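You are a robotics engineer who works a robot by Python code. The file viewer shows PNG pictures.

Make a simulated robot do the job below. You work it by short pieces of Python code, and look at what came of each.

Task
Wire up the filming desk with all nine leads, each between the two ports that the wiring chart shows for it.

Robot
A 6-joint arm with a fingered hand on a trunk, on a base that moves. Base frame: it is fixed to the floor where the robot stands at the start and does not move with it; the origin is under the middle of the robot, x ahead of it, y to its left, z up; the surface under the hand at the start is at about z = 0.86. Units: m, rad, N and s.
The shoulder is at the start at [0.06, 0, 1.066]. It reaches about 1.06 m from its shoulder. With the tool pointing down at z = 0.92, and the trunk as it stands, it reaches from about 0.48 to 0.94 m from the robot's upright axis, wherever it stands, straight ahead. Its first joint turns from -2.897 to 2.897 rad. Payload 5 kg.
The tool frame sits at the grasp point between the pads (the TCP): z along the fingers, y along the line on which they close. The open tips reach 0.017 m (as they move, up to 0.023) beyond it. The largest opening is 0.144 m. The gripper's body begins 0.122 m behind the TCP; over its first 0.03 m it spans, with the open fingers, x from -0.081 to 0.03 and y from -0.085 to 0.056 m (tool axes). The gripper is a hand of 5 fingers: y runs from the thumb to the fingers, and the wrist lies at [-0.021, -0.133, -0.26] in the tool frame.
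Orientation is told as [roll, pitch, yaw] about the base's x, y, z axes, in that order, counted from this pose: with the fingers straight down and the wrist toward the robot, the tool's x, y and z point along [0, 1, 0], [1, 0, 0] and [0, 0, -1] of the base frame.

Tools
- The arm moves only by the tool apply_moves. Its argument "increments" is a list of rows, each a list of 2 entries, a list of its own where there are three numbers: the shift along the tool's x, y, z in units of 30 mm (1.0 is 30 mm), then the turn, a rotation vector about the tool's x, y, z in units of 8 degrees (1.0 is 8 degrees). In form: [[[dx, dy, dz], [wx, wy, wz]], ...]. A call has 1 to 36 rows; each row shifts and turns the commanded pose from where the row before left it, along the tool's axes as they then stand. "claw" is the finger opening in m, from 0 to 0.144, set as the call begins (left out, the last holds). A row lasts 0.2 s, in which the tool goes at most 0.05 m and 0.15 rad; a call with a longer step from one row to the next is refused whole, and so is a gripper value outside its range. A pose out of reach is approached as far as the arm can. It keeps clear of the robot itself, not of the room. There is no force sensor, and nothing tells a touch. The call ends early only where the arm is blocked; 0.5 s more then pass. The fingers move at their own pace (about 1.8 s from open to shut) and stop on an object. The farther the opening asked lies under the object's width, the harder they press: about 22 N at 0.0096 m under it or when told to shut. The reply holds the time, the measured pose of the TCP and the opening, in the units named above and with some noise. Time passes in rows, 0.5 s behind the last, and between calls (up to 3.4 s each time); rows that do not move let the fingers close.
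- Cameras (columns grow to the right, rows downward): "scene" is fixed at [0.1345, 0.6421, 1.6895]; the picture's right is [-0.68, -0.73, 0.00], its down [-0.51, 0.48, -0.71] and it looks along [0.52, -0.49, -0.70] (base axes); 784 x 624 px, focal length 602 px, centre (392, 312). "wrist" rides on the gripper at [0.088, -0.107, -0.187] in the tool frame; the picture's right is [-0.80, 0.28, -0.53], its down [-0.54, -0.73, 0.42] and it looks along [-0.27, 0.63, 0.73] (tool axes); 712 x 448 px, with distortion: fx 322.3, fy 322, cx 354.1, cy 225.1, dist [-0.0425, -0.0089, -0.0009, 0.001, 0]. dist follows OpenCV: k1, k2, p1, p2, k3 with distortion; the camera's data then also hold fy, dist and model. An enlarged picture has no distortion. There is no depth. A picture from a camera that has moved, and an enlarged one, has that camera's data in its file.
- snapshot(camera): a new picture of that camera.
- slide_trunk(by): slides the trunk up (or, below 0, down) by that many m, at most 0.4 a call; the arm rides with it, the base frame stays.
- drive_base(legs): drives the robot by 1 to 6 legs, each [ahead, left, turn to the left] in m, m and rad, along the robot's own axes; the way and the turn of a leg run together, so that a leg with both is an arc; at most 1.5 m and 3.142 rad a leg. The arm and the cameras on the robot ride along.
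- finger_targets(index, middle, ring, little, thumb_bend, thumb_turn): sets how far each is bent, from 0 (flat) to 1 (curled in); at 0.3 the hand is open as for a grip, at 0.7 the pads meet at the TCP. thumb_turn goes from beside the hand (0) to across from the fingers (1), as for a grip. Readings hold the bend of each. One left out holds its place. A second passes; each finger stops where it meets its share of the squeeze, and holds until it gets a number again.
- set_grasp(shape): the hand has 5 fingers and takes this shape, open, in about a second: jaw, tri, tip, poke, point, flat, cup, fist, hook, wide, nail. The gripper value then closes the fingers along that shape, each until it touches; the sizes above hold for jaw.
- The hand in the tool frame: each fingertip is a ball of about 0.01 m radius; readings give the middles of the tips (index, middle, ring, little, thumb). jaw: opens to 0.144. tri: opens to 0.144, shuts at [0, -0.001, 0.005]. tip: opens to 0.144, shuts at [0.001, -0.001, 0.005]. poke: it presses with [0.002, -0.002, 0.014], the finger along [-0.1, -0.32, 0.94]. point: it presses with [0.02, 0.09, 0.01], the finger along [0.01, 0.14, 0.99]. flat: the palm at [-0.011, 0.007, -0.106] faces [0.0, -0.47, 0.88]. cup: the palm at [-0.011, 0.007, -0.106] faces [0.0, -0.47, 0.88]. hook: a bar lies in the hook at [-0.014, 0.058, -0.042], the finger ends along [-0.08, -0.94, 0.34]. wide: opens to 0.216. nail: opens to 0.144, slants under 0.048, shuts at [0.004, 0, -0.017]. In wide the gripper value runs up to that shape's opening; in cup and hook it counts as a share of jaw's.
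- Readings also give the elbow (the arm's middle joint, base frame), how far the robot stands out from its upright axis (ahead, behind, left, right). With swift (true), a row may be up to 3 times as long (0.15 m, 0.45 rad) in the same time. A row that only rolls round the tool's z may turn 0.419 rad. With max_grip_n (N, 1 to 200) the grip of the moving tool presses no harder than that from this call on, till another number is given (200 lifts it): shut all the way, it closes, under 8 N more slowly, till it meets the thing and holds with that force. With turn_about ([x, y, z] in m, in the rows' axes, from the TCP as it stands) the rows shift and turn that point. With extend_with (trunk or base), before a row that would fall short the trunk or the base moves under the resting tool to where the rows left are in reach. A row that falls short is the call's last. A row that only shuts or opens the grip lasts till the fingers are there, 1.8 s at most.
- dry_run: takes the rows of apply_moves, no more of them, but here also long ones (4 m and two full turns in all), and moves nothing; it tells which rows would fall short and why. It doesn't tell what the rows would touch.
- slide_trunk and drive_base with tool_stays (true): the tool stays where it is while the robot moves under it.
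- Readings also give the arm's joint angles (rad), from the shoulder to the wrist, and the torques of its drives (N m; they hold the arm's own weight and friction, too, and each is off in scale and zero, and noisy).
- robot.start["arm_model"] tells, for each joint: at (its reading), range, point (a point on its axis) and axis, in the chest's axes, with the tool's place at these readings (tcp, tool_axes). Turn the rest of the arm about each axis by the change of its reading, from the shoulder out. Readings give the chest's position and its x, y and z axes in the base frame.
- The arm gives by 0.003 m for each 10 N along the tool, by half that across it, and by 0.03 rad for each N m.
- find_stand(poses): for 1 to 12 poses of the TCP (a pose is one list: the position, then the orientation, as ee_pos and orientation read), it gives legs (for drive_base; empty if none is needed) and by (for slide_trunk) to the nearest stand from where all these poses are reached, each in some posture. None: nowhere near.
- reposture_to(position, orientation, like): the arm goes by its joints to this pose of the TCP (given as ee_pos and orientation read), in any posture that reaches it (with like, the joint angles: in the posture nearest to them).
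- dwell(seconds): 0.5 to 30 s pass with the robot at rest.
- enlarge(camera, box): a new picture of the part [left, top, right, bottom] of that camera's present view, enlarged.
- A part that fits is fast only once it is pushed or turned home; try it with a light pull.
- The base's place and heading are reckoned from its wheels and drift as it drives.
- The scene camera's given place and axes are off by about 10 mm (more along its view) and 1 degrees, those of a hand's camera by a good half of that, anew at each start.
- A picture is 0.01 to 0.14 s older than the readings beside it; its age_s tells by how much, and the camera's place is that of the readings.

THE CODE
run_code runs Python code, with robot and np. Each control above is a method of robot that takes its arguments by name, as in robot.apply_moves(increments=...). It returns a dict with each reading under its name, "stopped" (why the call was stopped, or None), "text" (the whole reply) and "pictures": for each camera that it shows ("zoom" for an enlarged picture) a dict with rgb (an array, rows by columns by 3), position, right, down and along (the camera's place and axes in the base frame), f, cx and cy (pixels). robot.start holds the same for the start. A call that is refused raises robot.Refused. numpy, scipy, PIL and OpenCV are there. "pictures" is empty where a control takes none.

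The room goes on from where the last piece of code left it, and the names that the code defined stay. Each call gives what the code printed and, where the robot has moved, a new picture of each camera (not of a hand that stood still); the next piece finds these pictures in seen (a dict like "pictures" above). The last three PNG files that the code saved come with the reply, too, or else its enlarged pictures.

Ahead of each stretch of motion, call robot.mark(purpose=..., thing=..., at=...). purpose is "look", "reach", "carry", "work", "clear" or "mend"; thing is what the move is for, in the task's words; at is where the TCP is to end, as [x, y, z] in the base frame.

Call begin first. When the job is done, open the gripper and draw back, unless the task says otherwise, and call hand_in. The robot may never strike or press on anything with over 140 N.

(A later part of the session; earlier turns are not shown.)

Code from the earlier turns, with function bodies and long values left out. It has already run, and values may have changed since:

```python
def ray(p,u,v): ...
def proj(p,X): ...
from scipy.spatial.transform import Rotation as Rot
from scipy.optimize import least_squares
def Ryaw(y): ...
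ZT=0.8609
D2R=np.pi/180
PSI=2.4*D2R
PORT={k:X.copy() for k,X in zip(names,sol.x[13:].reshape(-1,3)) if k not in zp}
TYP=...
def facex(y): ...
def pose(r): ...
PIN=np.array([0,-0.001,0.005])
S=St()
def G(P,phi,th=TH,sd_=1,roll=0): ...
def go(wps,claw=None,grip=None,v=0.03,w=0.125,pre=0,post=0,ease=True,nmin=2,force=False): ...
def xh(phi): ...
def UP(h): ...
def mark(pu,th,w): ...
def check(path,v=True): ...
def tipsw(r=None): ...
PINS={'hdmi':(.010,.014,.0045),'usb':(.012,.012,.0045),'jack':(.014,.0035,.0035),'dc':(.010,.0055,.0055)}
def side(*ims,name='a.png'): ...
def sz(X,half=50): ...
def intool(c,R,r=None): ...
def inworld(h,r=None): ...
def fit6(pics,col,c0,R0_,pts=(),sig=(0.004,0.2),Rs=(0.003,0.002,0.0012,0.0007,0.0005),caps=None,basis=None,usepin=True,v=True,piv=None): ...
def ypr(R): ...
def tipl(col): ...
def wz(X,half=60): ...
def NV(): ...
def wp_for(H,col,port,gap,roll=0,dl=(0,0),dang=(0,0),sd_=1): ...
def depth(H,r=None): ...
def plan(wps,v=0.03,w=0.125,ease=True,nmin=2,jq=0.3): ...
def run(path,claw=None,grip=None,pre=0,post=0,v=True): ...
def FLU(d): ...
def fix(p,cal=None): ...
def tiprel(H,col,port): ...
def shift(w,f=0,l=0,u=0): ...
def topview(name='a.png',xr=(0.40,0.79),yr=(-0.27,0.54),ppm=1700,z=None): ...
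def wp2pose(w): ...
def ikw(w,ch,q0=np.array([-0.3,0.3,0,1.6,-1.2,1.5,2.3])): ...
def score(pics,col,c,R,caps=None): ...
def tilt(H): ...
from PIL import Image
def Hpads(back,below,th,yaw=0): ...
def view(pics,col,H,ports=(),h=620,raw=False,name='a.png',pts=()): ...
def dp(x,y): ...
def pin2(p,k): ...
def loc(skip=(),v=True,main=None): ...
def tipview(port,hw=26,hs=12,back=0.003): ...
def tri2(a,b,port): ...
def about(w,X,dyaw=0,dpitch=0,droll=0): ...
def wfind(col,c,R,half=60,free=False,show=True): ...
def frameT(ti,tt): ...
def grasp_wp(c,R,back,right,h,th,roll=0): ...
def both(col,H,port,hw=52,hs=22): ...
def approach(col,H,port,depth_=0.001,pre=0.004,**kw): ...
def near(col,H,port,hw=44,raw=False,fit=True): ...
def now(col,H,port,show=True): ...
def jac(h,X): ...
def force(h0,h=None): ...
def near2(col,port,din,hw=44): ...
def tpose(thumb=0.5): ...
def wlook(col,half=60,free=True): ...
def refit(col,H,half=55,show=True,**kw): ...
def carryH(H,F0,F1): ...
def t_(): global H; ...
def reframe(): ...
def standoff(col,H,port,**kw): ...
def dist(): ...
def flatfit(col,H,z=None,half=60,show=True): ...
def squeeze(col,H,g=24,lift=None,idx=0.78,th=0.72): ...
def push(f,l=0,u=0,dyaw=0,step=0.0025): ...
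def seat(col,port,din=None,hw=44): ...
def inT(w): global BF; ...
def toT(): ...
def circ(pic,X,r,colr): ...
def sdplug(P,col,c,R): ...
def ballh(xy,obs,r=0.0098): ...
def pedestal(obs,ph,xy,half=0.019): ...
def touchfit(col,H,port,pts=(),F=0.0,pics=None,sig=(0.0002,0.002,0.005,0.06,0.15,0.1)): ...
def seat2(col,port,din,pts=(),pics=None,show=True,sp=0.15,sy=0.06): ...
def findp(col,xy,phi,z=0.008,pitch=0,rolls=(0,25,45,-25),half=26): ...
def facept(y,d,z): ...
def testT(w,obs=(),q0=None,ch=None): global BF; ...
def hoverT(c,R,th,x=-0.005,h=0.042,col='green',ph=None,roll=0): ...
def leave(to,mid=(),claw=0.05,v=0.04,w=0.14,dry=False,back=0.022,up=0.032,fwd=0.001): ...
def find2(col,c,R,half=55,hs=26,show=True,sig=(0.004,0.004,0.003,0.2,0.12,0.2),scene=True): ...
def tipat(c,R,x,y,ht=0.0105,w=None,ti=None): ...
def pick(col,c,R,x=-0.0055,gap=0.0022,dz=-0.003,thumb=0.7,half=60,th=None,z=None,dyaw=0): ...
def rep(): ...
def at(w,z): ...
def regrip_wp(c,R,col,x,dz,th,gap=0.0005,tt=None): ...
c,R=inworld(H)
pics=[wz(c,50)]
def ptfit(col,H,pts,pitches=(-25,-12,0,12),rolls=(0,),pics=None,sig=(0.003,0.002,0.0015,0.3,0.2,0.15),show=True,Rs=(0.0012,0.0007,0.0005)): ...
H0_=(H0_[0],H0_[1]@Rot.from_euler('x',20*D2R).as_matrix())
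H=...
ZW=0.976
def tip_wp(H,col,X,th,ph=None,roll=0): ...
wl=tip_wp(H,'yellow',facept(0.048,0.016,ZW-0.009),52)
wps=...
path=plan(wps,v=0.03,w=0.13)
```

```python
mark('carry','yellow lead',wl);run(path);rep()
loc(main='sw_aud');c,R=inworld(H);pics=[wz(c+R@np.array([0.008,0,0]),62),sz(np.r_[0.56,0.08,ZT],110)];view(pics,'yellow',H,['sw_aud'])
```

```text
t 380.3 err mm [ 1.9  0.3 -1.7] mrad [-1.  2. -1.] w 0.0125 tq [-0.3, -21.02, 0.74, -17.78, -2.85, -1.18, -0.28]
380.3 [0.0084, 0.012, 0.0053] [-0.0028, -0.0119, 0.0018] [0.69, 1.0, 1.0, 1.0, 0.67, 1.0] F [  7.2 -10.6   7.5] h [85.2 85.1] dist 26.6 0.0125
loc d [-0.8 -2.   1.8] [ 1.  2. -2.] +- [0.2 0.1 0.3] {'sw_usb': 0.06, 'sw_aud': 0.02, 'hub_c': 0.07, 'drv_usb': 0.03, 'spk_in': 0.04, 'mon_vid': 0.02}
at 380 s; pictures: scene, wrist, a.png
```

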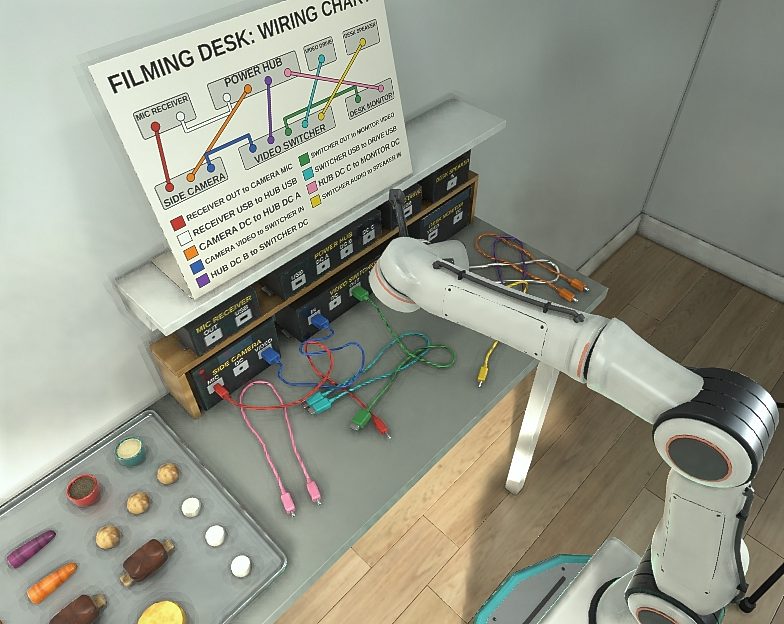

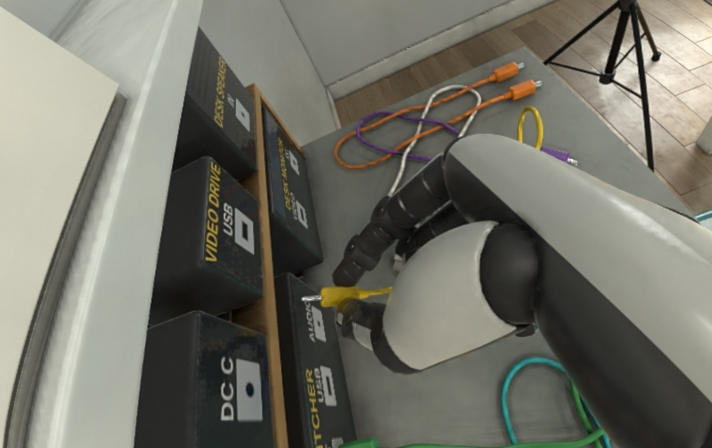

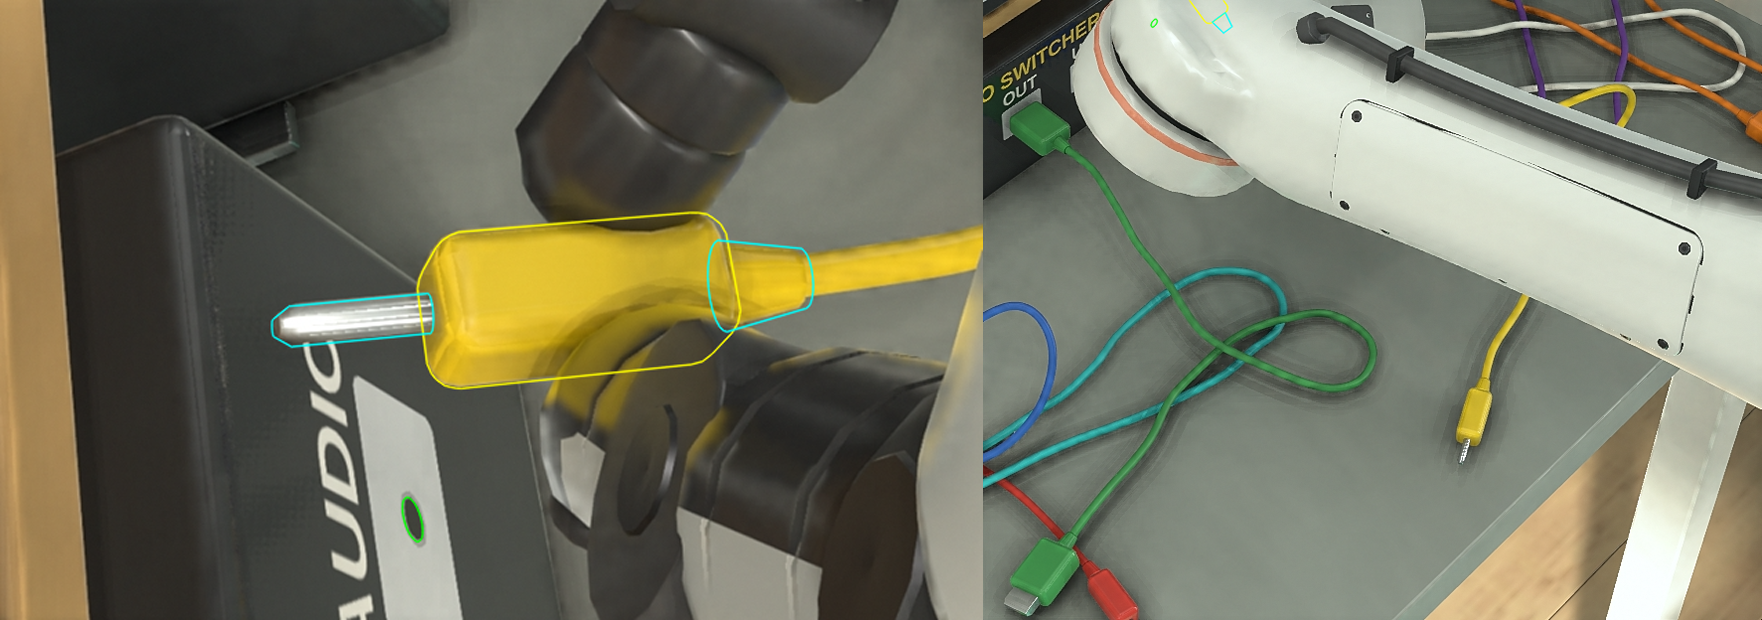

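```python
def lever(col,H,din=0.006,extra=0.0015,pads=0.001):
    "pin under the mid-shelf, then up till the plug lies level"
    c,R=inworld(H);t=c+R@tipl(col);P=pose(S.last);pn=P[0]+P[1]@PIN;L=np.linalg.norm(t-pn);reach=(t-pn)@NV();pl=PINS[TYP[col]][0]
    f=(facex(t[1])-t[0])*np.cos(PSI)+din;back=max(0,din+L-reach-(pl-0.004));up=ZW-PINS[TYP[col]][2]/2+pads+extra-pn[2]
    wa=shift(S.w,f);wb=shift(wa,-back,0,up);print('in %.1f back %.1f up %.1f'%(1000*f,1000*back,1000*up))
    path=[shift(S.w,f*0.45),shift(S.w,f*0.85,0,0.0005),shift(wa,0,0,0.003)]+[shift(wa,-back*k*k*0+(-back)*(1-(1-k)**2),0,up*k) for k in(0.35,0.6,0.82,0.95,1)];check(path)
    S.h0=S.last;return run(path)
mark('work','yellow lead',shift(S.w,0.018,0,0.028));lever('yellow',H);rep()
loc(main='sw_aud');c=tipsw()[[0,4]].mean(0);pics=[wz(c+0.012*NV(),55)];view(pics,'yellow',H,['sw_aud'],raw=True)
```

```text
in 21.0 back 1.8 up 28.5
rows 8 clear rack/shelf/chart/table [0.009 0.035 0.052 0.062] [(2, 1), (7, 7), (2, 18), (0, 13)] lim 0.63 q6 1.40 dq 0.03 err 0.0000 [-0.14  0.17  1.45 -1.26  1.46  2.29]
t 382.2 err mm [ 1.6 -0.5 -0.9] mrad [-1.  4. -0.] w 0.0111 tq [-0.29, -22.72, 1.4, -18.65, -3.33, -1.63, -0.13]
382.2 [0.0084, 0.012, 0.0053] [-0.0043, -0.0096, 0.0011] [0.69, 1.0, 1.0, 1.0, 0.67, 1.0] F [ 0.8 -0.3  2.2] h [114.5 113.2] dist 25.4 0.0111
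loc d [ 0.4 -0.9  1.7] [ 1.  1. -0.] +- [0.2 0.2 0.3] {'sw_usb': 0.03, 'hub_c': 0.05, 'drv_usb': 0.03, 'spk_in': 0.03}
at 382 s; pictures: scene, wrist, a.png
```

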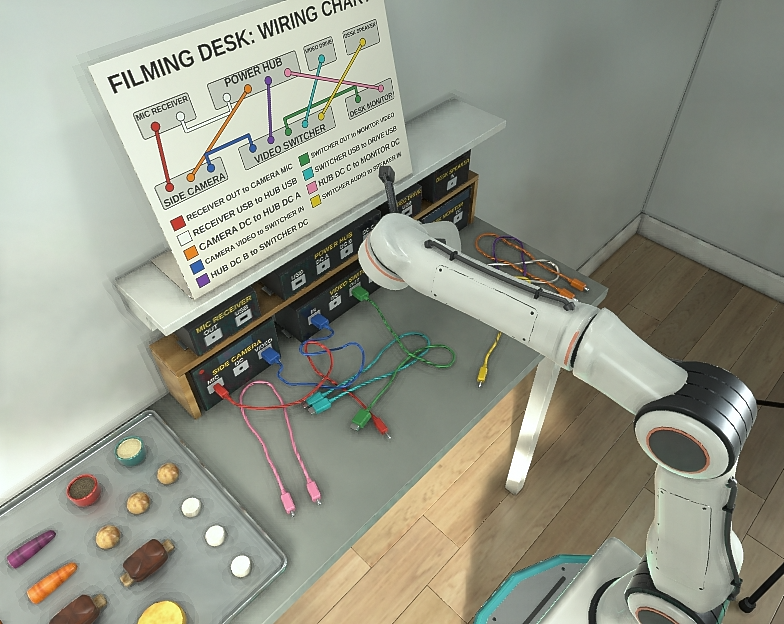

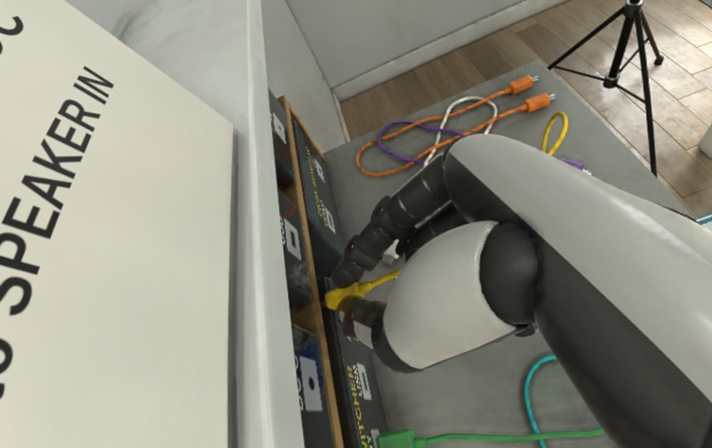

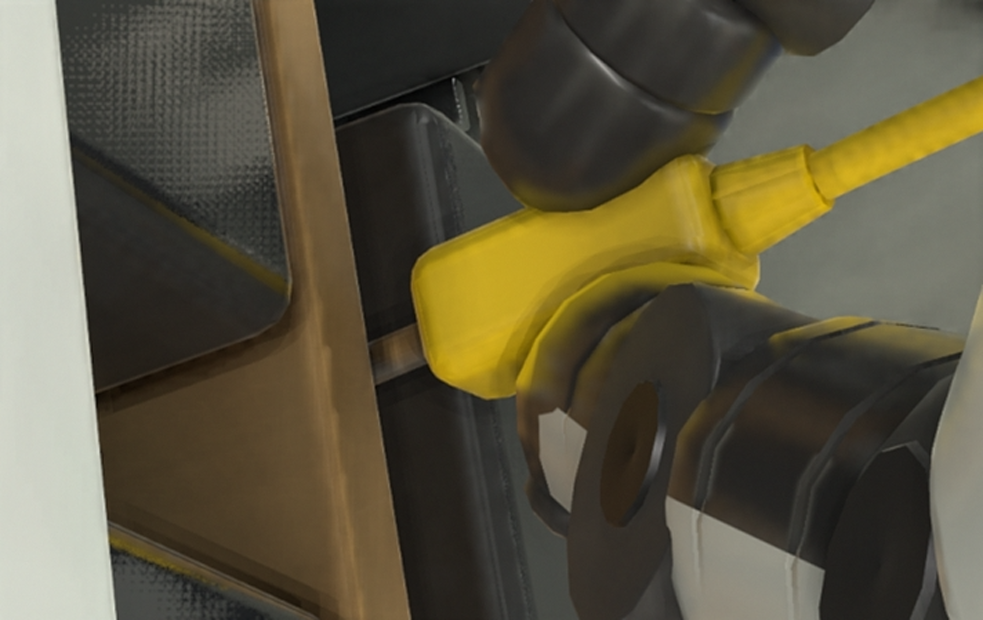

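```python
def levelfit(col,H,pts,rolls=(-30,-15,0,15,30,45),pics=None,yaw=0):
    pics=pics or S.pics;P=[(dp(*uv)[0],np.array(X)/1000,dp(*uv)[1]) for X,uv in pts];pn=tipsw()[[0,4]].mean(0);out=[];tl=np.array([0.020,0,0])
    for ro in rolls:
        R=Ryaw(PSI+yaw*D2R)@Rot.from_euler('x',ro*D2R).as_matrix();c=pn+0.0055*NV();c[2]=ZW-PINS[TYP[col]][2]/2
        # keep the prior's axes level: fit in a rolled copy only for the outline
        c,R=fit6(pics,col,c,R,pts=P,sig=(0.003,0.0012,0.0012,0.2,0.07,0.12),piv=tl,Rs=(0.0015,0.001,0.0007,0.0005),v=False,usepin=False)
        e=np.sqrt(np.mean([np.sum((proj(fix(pics[i]),c+R@X)-uv)**2) for i,X,uv in P])) if P else 0;out.append((score(pics,col,c,R)-0.01*e,c,R,e))
    print([(round(float(o[0]),2),ypr(o[2]).tolist(),round(float(o[3]),1),round(float(1000*((o[1]+o[2]@tl)[2]-ZW)),1)) for o in out]);_,c,R,_=max(out,key=lambda o:o[0]);H2=intool(c,R)
    print('plug',c,ypr(R),'tilt %.1f'%tilt(H2));depth(H2);view(pics,col,H2);return H2
H=levelfit('yellow',H,[((-22,0,0),(820,176)),((19.0,0,0),(371,363))][:1])
```

```text
[(0.38, [4.0, 1.6, -33.6], 0.3, -1.9), (0.48, [4.4, 2.6, -9.6], 0.4, -2.4), (0.54, [3.9, 4.0, -6.4], 0.5, -2.6), (0.43, [5.8, 1.6, 15.8], 0.3, -2.4), (0.41, [6.3, 0.4, 29.1], 0.2, -2.4), (0.47, [5.8, -0.8, 48.7], 0.2, -2.1)]
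plug [0.7394 0.0451 0.9748] [ 3.9  4.  -6.4] tilt 55.8
tips in plug frame (mm) [[-4.7, -12.1, 0.9], [-4.4, 13.2, 2.5]]
at 382 s; pictures: a.png
```

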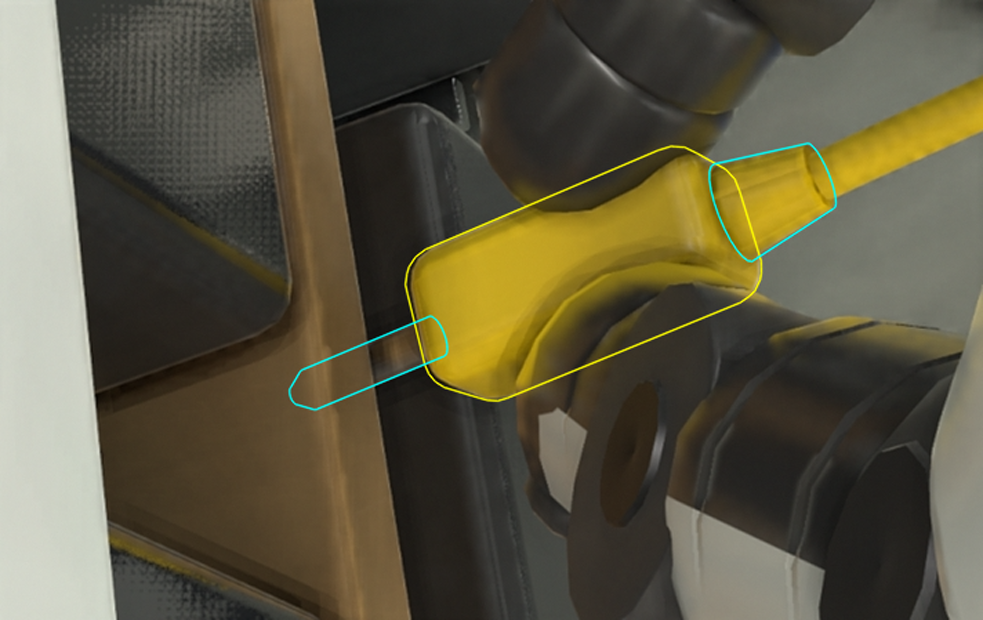

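```python
_wp_for0=globals().get('_wp_for0',wp_for)
def wp_for(H,col,port,gap,roll=None,dl=(0,0),dang=(0,0),sd_=1):
    if TYP[col] in('hdmi','usb'): return _wp_for0(H,col,port,gap,roll or 0,dl,dang,sd_)
    roll=S.hroll if roll is None else roll;a=Rot.from_euler('ZY',[PSI+dang[0]*D2R,dang[1]*D2R]).as_matrix()[:,0]
    x=least_squares(lambda x:wp2pose(G([0,0,0],x[0],x[1],1,roll))[1]@H[1][:,0]-a,[0,45]).x;w=G([0,0,0],x[0],x[1],1,roll);p,R=wp2pose(w)
    X=PORT[port]-gap*NV()+dl[0]*xh(PSI/D2R+90)+UP(dl[1]);w[:3]+=X-(p+R@(H[0]+H[1]@tipl(col)));return w
S.hroll=0;reframe();ws=wp_for(H,'yellow','sw_aud',0.009);print(S.w,ws);mark('carry','yellow lead',wp_for(H,'yellow','sw_aud',-0.014))
wa=shift(S.w,-0.012,0,-0.0015);wb=shift(S.w,-0.022,0,-0.018)
go([wa,wb,shift(ws,-0.004,0,0.012),ws],v=0.018,force=True);rep()
loc(main='sw_aud');c,R=inworld(H);pics=[pin2(wz((c+PORT['sw_aud'])/2,56),'sw_aud')];view(pics,'yellow',H,['sw_aud']);print(*tiprel(H,'yellow','sw_aud'))
```

```text
[ 0.733   0.047   0.976   3.3061 51.083   1.     -2.922 ] [ 0.7171  0.0444  0.909   1.6217 54.8124  1.      0.    ]
rows 7 clear rack/shelf/chart/table [0.021 0.041 0.061 0.018] [(0, 1), (0, 7), (0, 7), (6, 13)] lim 0.43 q6 1.27 dq 0.09 err 0.0000 [-0.13  0.12  1.69 -1.24  1.27  2.57]
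t 384.0 err mm [ 2.7 -1.6 -0.4] mrad [-4.  3. -0.] w 0.0111 tq [-0.02, -20.69, 1.06, -18.03, -2.77, -0.95, -0.4]
384.0 [0.0084, 0.012, 0.0053] [-0.0043, -0.0096, 0.0011] [0.69, 1.0, 1.0, 1.0, 0.67, 1.0] F [-0.8 -0.  -0.1] h [47.4 47.3] dist 25.4 0.0111
loc d [-0.4  0.1  1. ] [ 3.  2. -1.] +- [0.2 0.1 0.2] {'sw_usb': 0.05, 'sw_aud': 0.02, 'hub_c': 0.11, 'drv_usb': 0.03, 'spk_in': 0.04, 'mon_vid': 0.06}
[-6.75 -1.65  0.44] [ 2.3  0.3 -3.6]
at 384 s; pictures: scene, wrist, a.png
```

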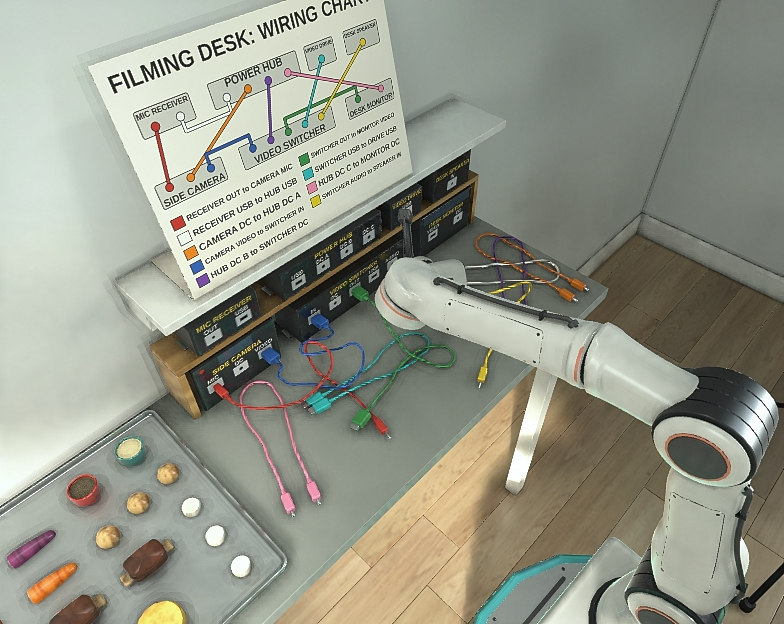

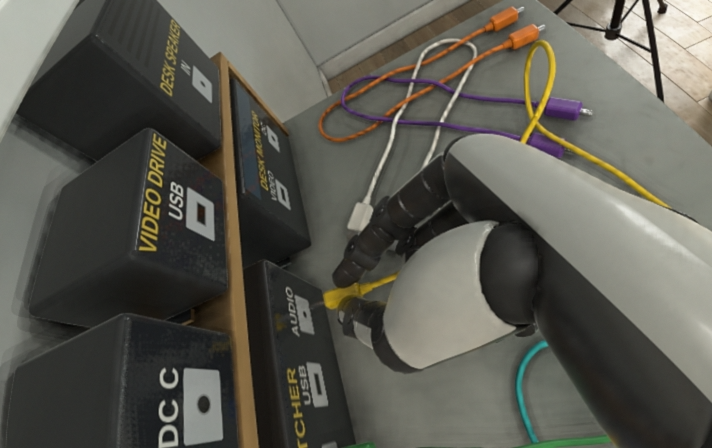

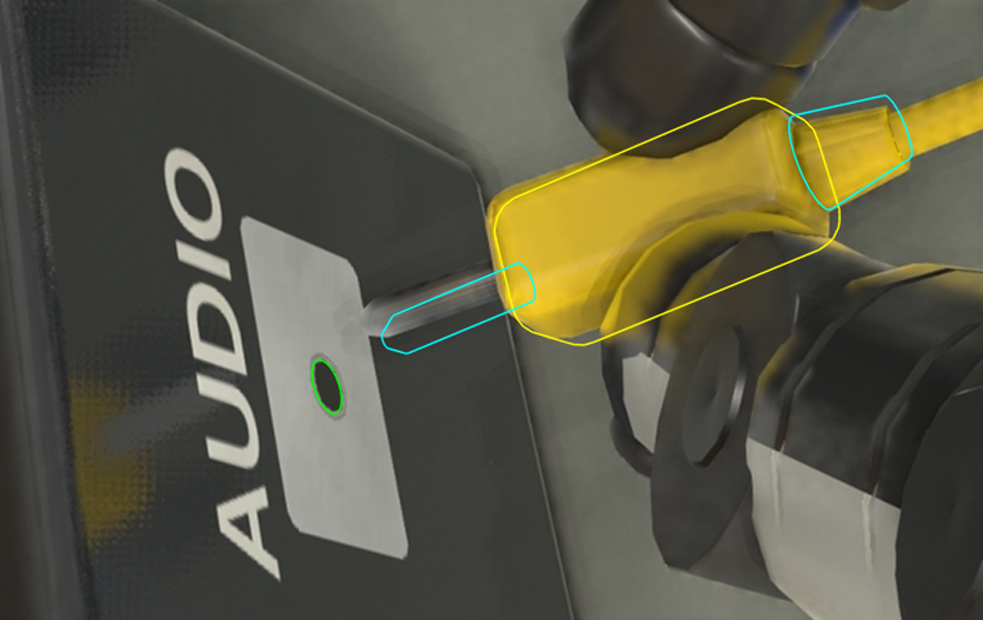

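```python
H=ptfit('yellow',H,[((27.7,0,0),(362,326)),((-22,0,0),(896,137))],pitches=(-8,-4,0),sig=(0.002,0.0012,0.001,0.15,0.1,0.1));print(*tiprel(H,'yellow','sw_aud'));view(S.pics,'yellow',H,['sw_aud'])
```

```text
[(0.65, np.float64(48.3), 0.3), (0.65, np.float64(48.5), 0.3), (0.65, np.float64(48.6), 0.3)]
plug [0.7247 0.0421 0.9083] [ 1.6 -6.2 -3.8] tilt 48.3
tips in plug frame (mm) [[-5.1, -11.9, 1.1], [-5.1, 13.5, 2.8]]
[-6.18 -2.34  3.97] [ 1.6 -6.2 -3.8]
at 384 s; pictures: a.png
```

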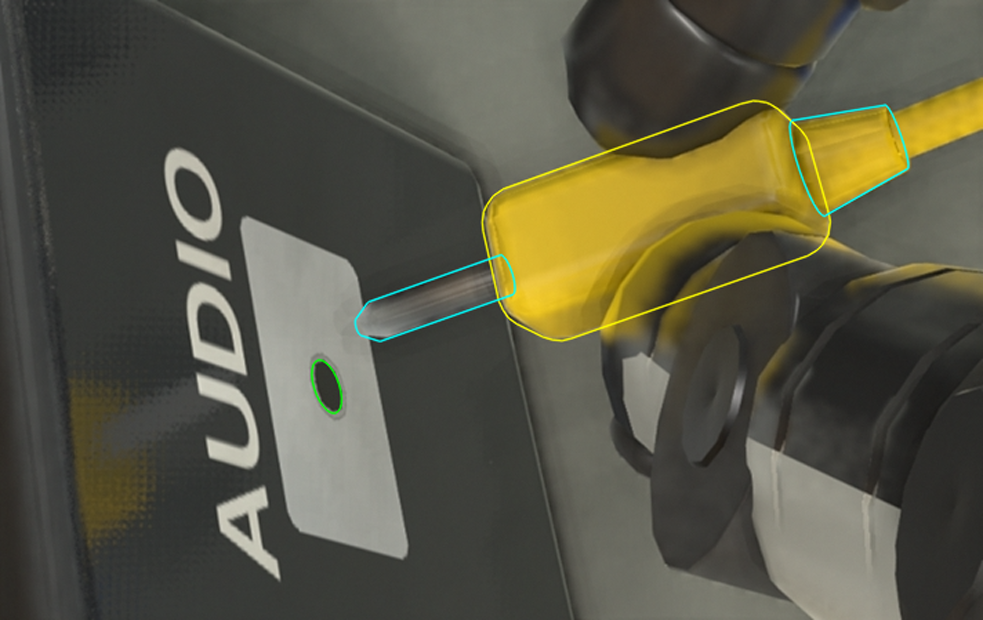

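```python
def mirror(uv,uvm,port):
    q=fix(S.pics[dp(*uv)[0]]);o,d=ray(q,*dp(*uv)[1]);qm=fix(S.pics[dp(*uvm)[0]]);best=None
    for t in np.arange(0.18,0.30,0.0001):
        X=o+t*d/np.linalg.norm(d);F=(X-PORT[port])@NV();e=np.linalg.norm(proj(qm,X-2*F*NV())-dp(*uvm)[1])
        if best is None or e<best[0]: best=(e,X)
    print('mirror: res px %.1f tip F,L,U'%best[0],(1000*FLU(best[1]-PORT[port])).round(1));return best[1]
mirror((362,326),(104,437),'sw_aud');c,R=inworld(H);t=c+R@tipl('yellow');F=(t-PORT['sw_aud'])@NV();print(proj(fix(S.pics[0]),t-2*F*NV())*S.disp[0][1])
z=wz(PORT['sw_aud']+UP(0.012),36);im=z['rgb'].astype(float);im=np.clip((im-40)*3,0,255).astype(np.uint8);side(im)
```

```text
mirror: res px 1.8 tip F,L,U [-12.7   2.6  16.2]
[238.7549 377.6495]
at 384 s; pictures: a.png
```

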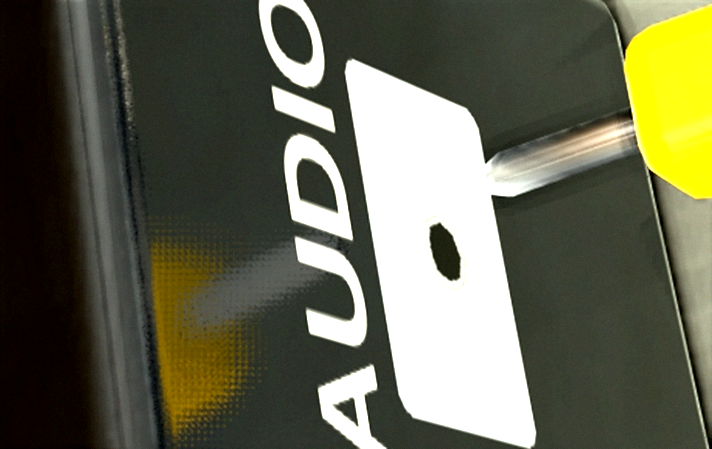

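```python
c,R=inworld(H);t=c+R@np.array([0.014,0,0]);F=(t-PORT['sw_aud'])@NV();k=S.disp[0][1];q=fix(S.pics[0]);print(proj(q,t)*k,proj(q,t-2*F*NV())*k,(1000*FLU(t-PORT['sw_aud'])).round(1))
mirror(tuple(proj(q,t)*k),(110,434),'sw_aud')
mark('work','yellow lead',wp_for(H,'yellow','sw_aud',-0.014))
h0=S.last;approach('yellow',H,'sw_aud',0.0012,pre=0.003,dl=(0,-0.0003));h1=S.last;print(force(h0))
near('yellow',H,'sw_aud')
```

```text
[506.6503 274.8792] [116.5878 438.3742] [-20.1  -2.1   2.5]
mirror: res px 4.8 tip F,L,U [-20.3  -2.    2.9]
rows 4 clear rack/shelf/chart/table [0.022 0.034 0.042 0.025] [(3, 1), (3, 18), (3, 18), (0, 13)] lim 0.57 q6 1.34 dq 0.13 err 0.0000 [-0.12  0.18  1.57 -1.2   1.38  2.38]
t 385.4 err mm [ 2.9 -2.1 -0.1] mrad [-5. -4.  2.] w 0.0111 tq [-0.45, -21.73, 0.85, -18.26, -2.92, -0.89, -0.26]
(array([-1.1,  0.4,  1.4]), array([-0.3, -0. , -0.2,  0.3, -0. , -0. ,  0.1]))
rigid tip F,L,U [ 0.88 -0.56  0.32] [ 2.6 -0.4 -3.7] lag [ 1.9 -2.2  1. ] [0.0084, 0.012, 0.0053] [-0.0043, -0.0096, 0.0011]
at 385 s; pictures: scene, wrist, a.png
```

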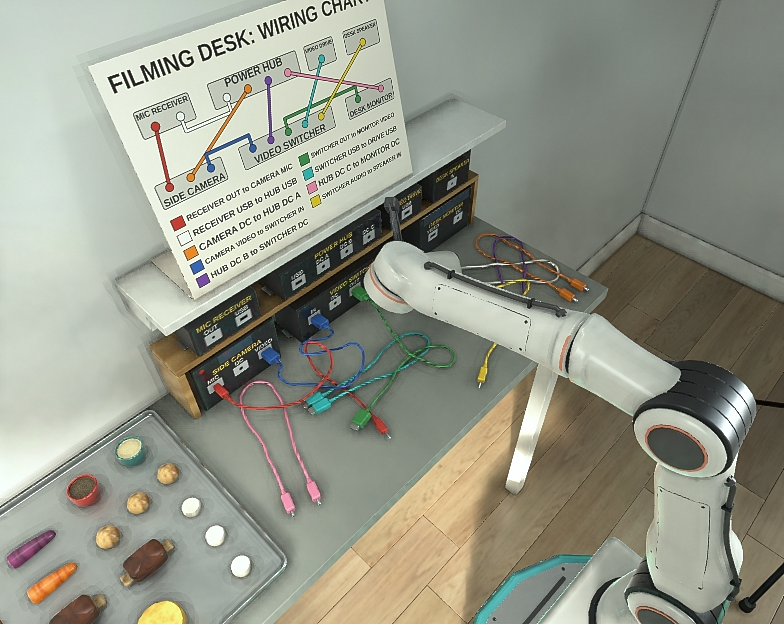

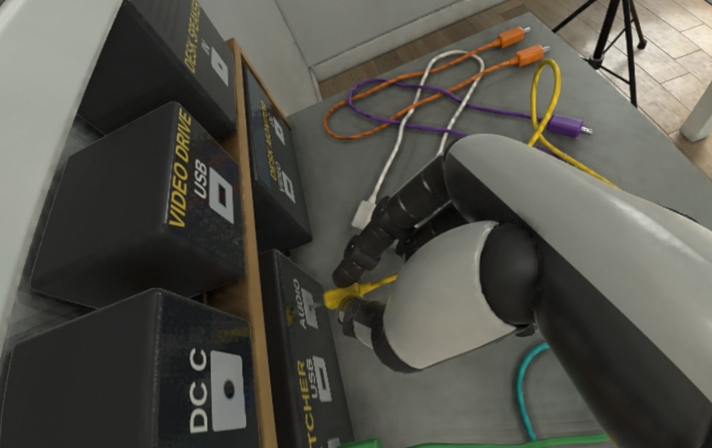

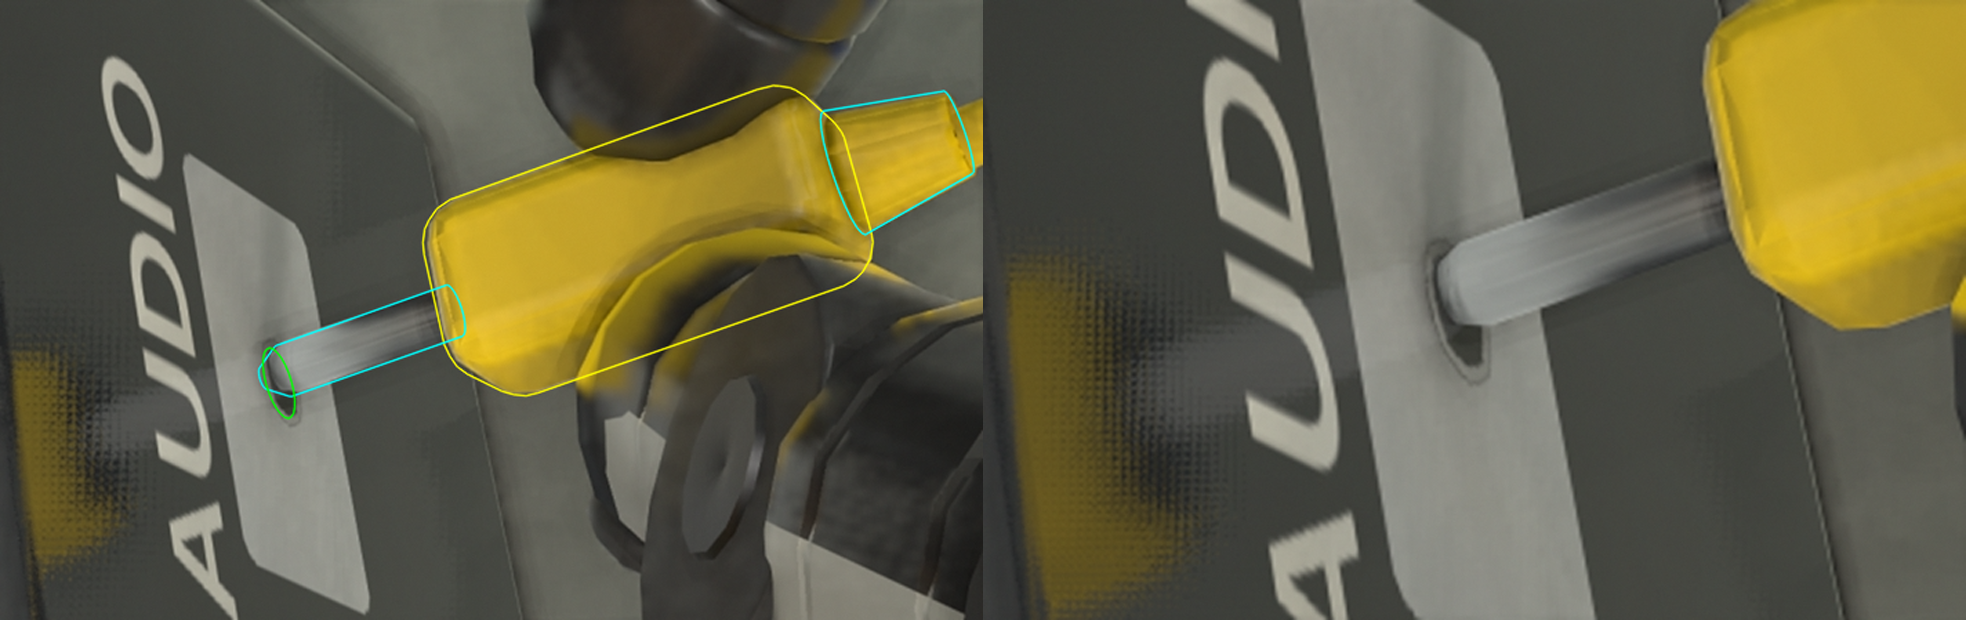

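```python
S.roll=-4;push(0.013,0.0008,-0.0003,-1.0,step=0.003);print(S.last['fingertips'][0],S.last['fingertips'][4]);Hs=seat('yellow','sw_aud')
```

```text
t 386.6 err mm [-0.3 -3.   0.4] mrad [-5. -0. -5.] w 0.0107 tq [-1.63, -21.52, 0.73, -19.28, -3.17, -2.65, -0.25]
force F,L,U [ 7.7  0.4 -0.2] [ 0.1 -0.8 -0.1  0.6 -0.  -0.1 -0. ]
[0.0087, 0.0128, 0.0049] [-0.0041, -0.0094, 0.0006]
in by 8.9 of 14.0 L,U [-0.4   0.07] yaw 0.2 pitch 0.0 score 0.65 lag [-1.  -2.6  2.1]
tips in plug frame (mm) [[-3.9, -12.4, 2.1], [-3.1, 13.5, 4.0]]
at 387 s; pictures: scene, wrist, a.png
```

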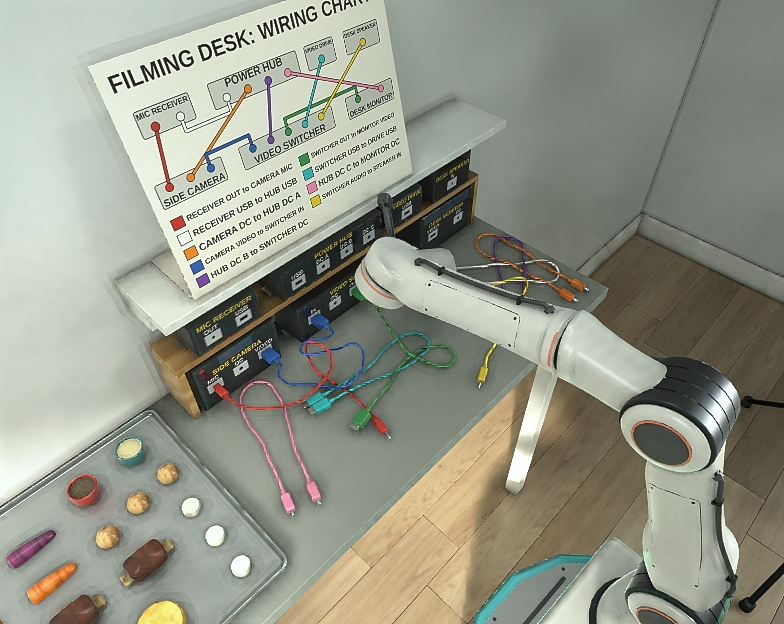

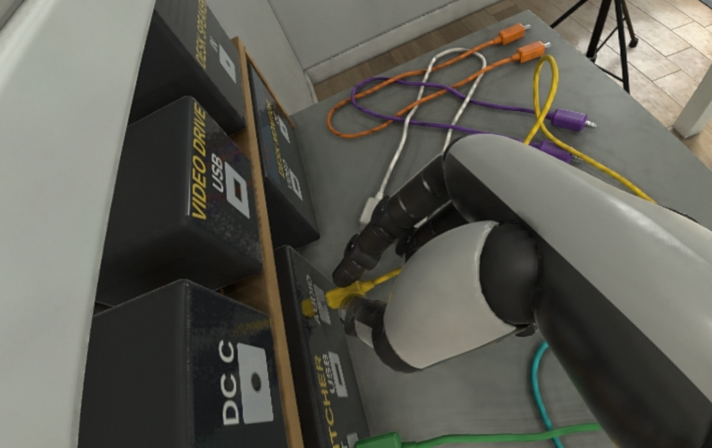

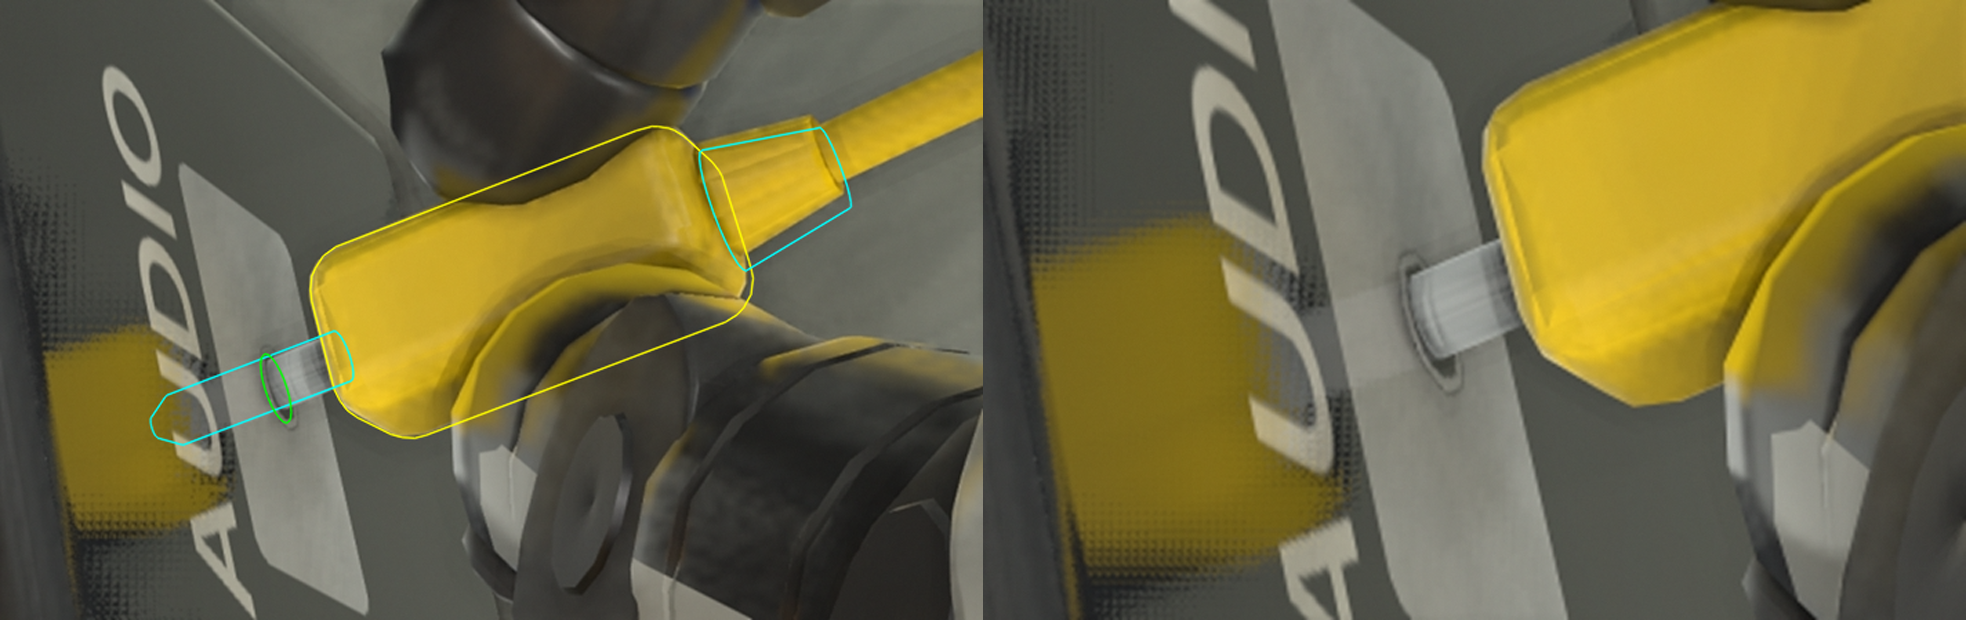

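```python
push(0.0078,0.001,-0.0005,-1.0,step=0.0027);print(S.last['fingertips'][0],S.last['fingertips'][4]);Hs=seat('yellow','sw_aud')
```

```text
t 387.6 err mm [-0.9 -1.1  0.6] mrad [-3. -0. -0.] w 0.0101 tq [-0.31, -21.26, 0.88, -19.01, -3.14, -2.8, -0.23]
force F,L,U [ 9.1 -1.  -1.2] [ 0.7 -1.3  0.   0.6  0.1 -0.1 -0. ]
[0.0093, 0.0131, 0.0059] [-0.0046, -0.0058, -0.0001]
in by 13.6 of 14.0 L,U [-0.22  0.04] yaw 0.6 pitch 0.1 score 0.46 lag [-1.2 -2.2  2. ]
tips in plug frame (mm) [[-0.4, -11.6, 1.2], [-2.4, 12.5, 2.5]]
at 388 s; pictures: scene, wrist, a.png
```

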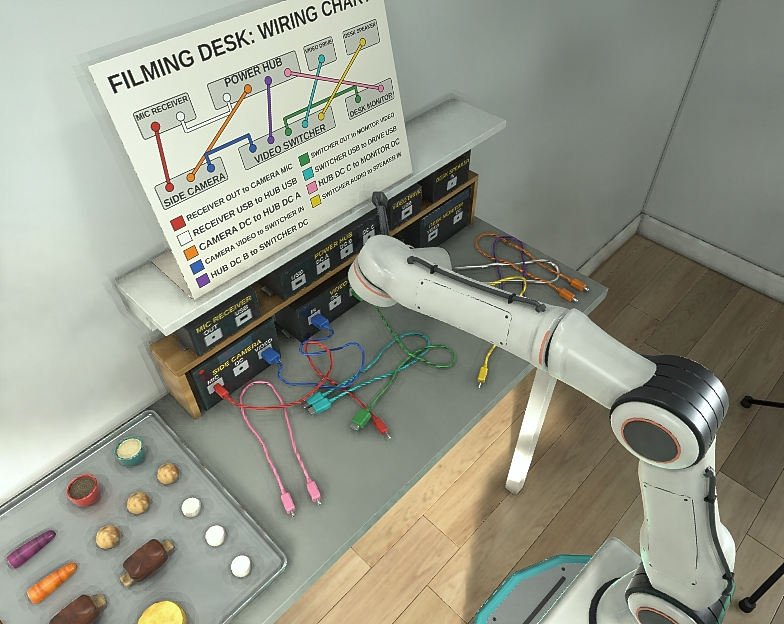

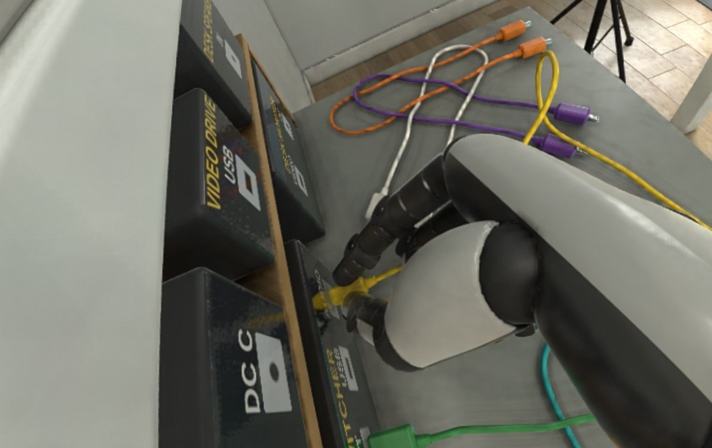

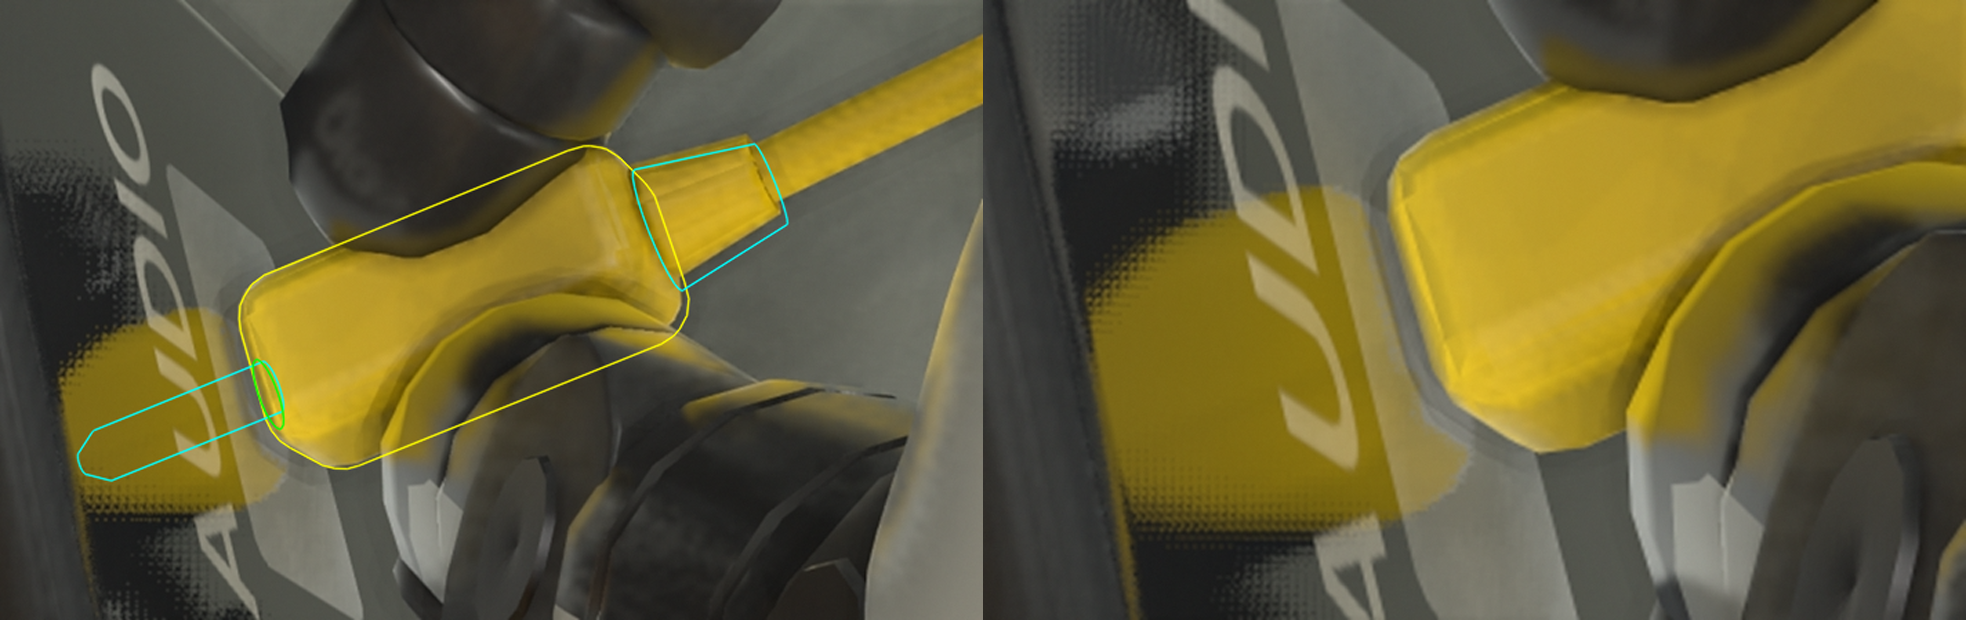

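```python
push(0.0015,0.0002,0);Hs=seat('yellow','sw_aud',din=0.0136);Image.open('a.png').save('b.png')
push(-0.0085,-0.0004,0.0003,0.7,step=0.0045);print(S.last['fingertips'][0],S.last['fingertips'][4]);Hs=seat('yellow','sw_aud',din=0.0136)
```

```text
t 388.3 err mm [-2.6 -1.9  0.7] mrad [-3.  3. -6.] w 0.0101 tq [-0.89, -21.75, 0.52, -19.64, -3.55, -3.19, -0.31]
force F,L,U [10.3 -0.9 -0. ] [ 0.2 -1.2 -0.3  0.8 -0.  -0.1 -0.1]
in by 13.8 of 14.0 L,U [-0.2   0.03] yaw -0.0 pitch -0.0 score 0.46 lag [-2.  -2.1  1.6]
tips in plug frame (mm) [[-0.9, -12.5, 0.4], [-2.0, 12.4, 2.1]]
t 389.1 err mm [ 4.1 -0.6 -0.2] mrad [-3. -3. -0.] w 0.0102 tq [0.5, -22.31, 0.58, -16.66, -2.51, -0.7, -0.48]
force F,L,U [-0.8 -0.  -1.6] [ 0.8 -1.5 -0.3  0.6  0.1 -0.1 -0.2]
[0.0089, 0.0133, 0.0054] [-0.0041, -0.0073, -0.0002]
in by 13.8 of 14.0 L,U [-0.31  0.04] yaw -1.2 pitch -0.2 score 0.45 lag [ 4.6 -1.4  0.7]
tips in plug frame (mm) [[-1.9, -11.7, 0.3], [-3.5, 13.1, 2.5]]
at 389 s; pictures: scene, wrist, b.png, a.png
```

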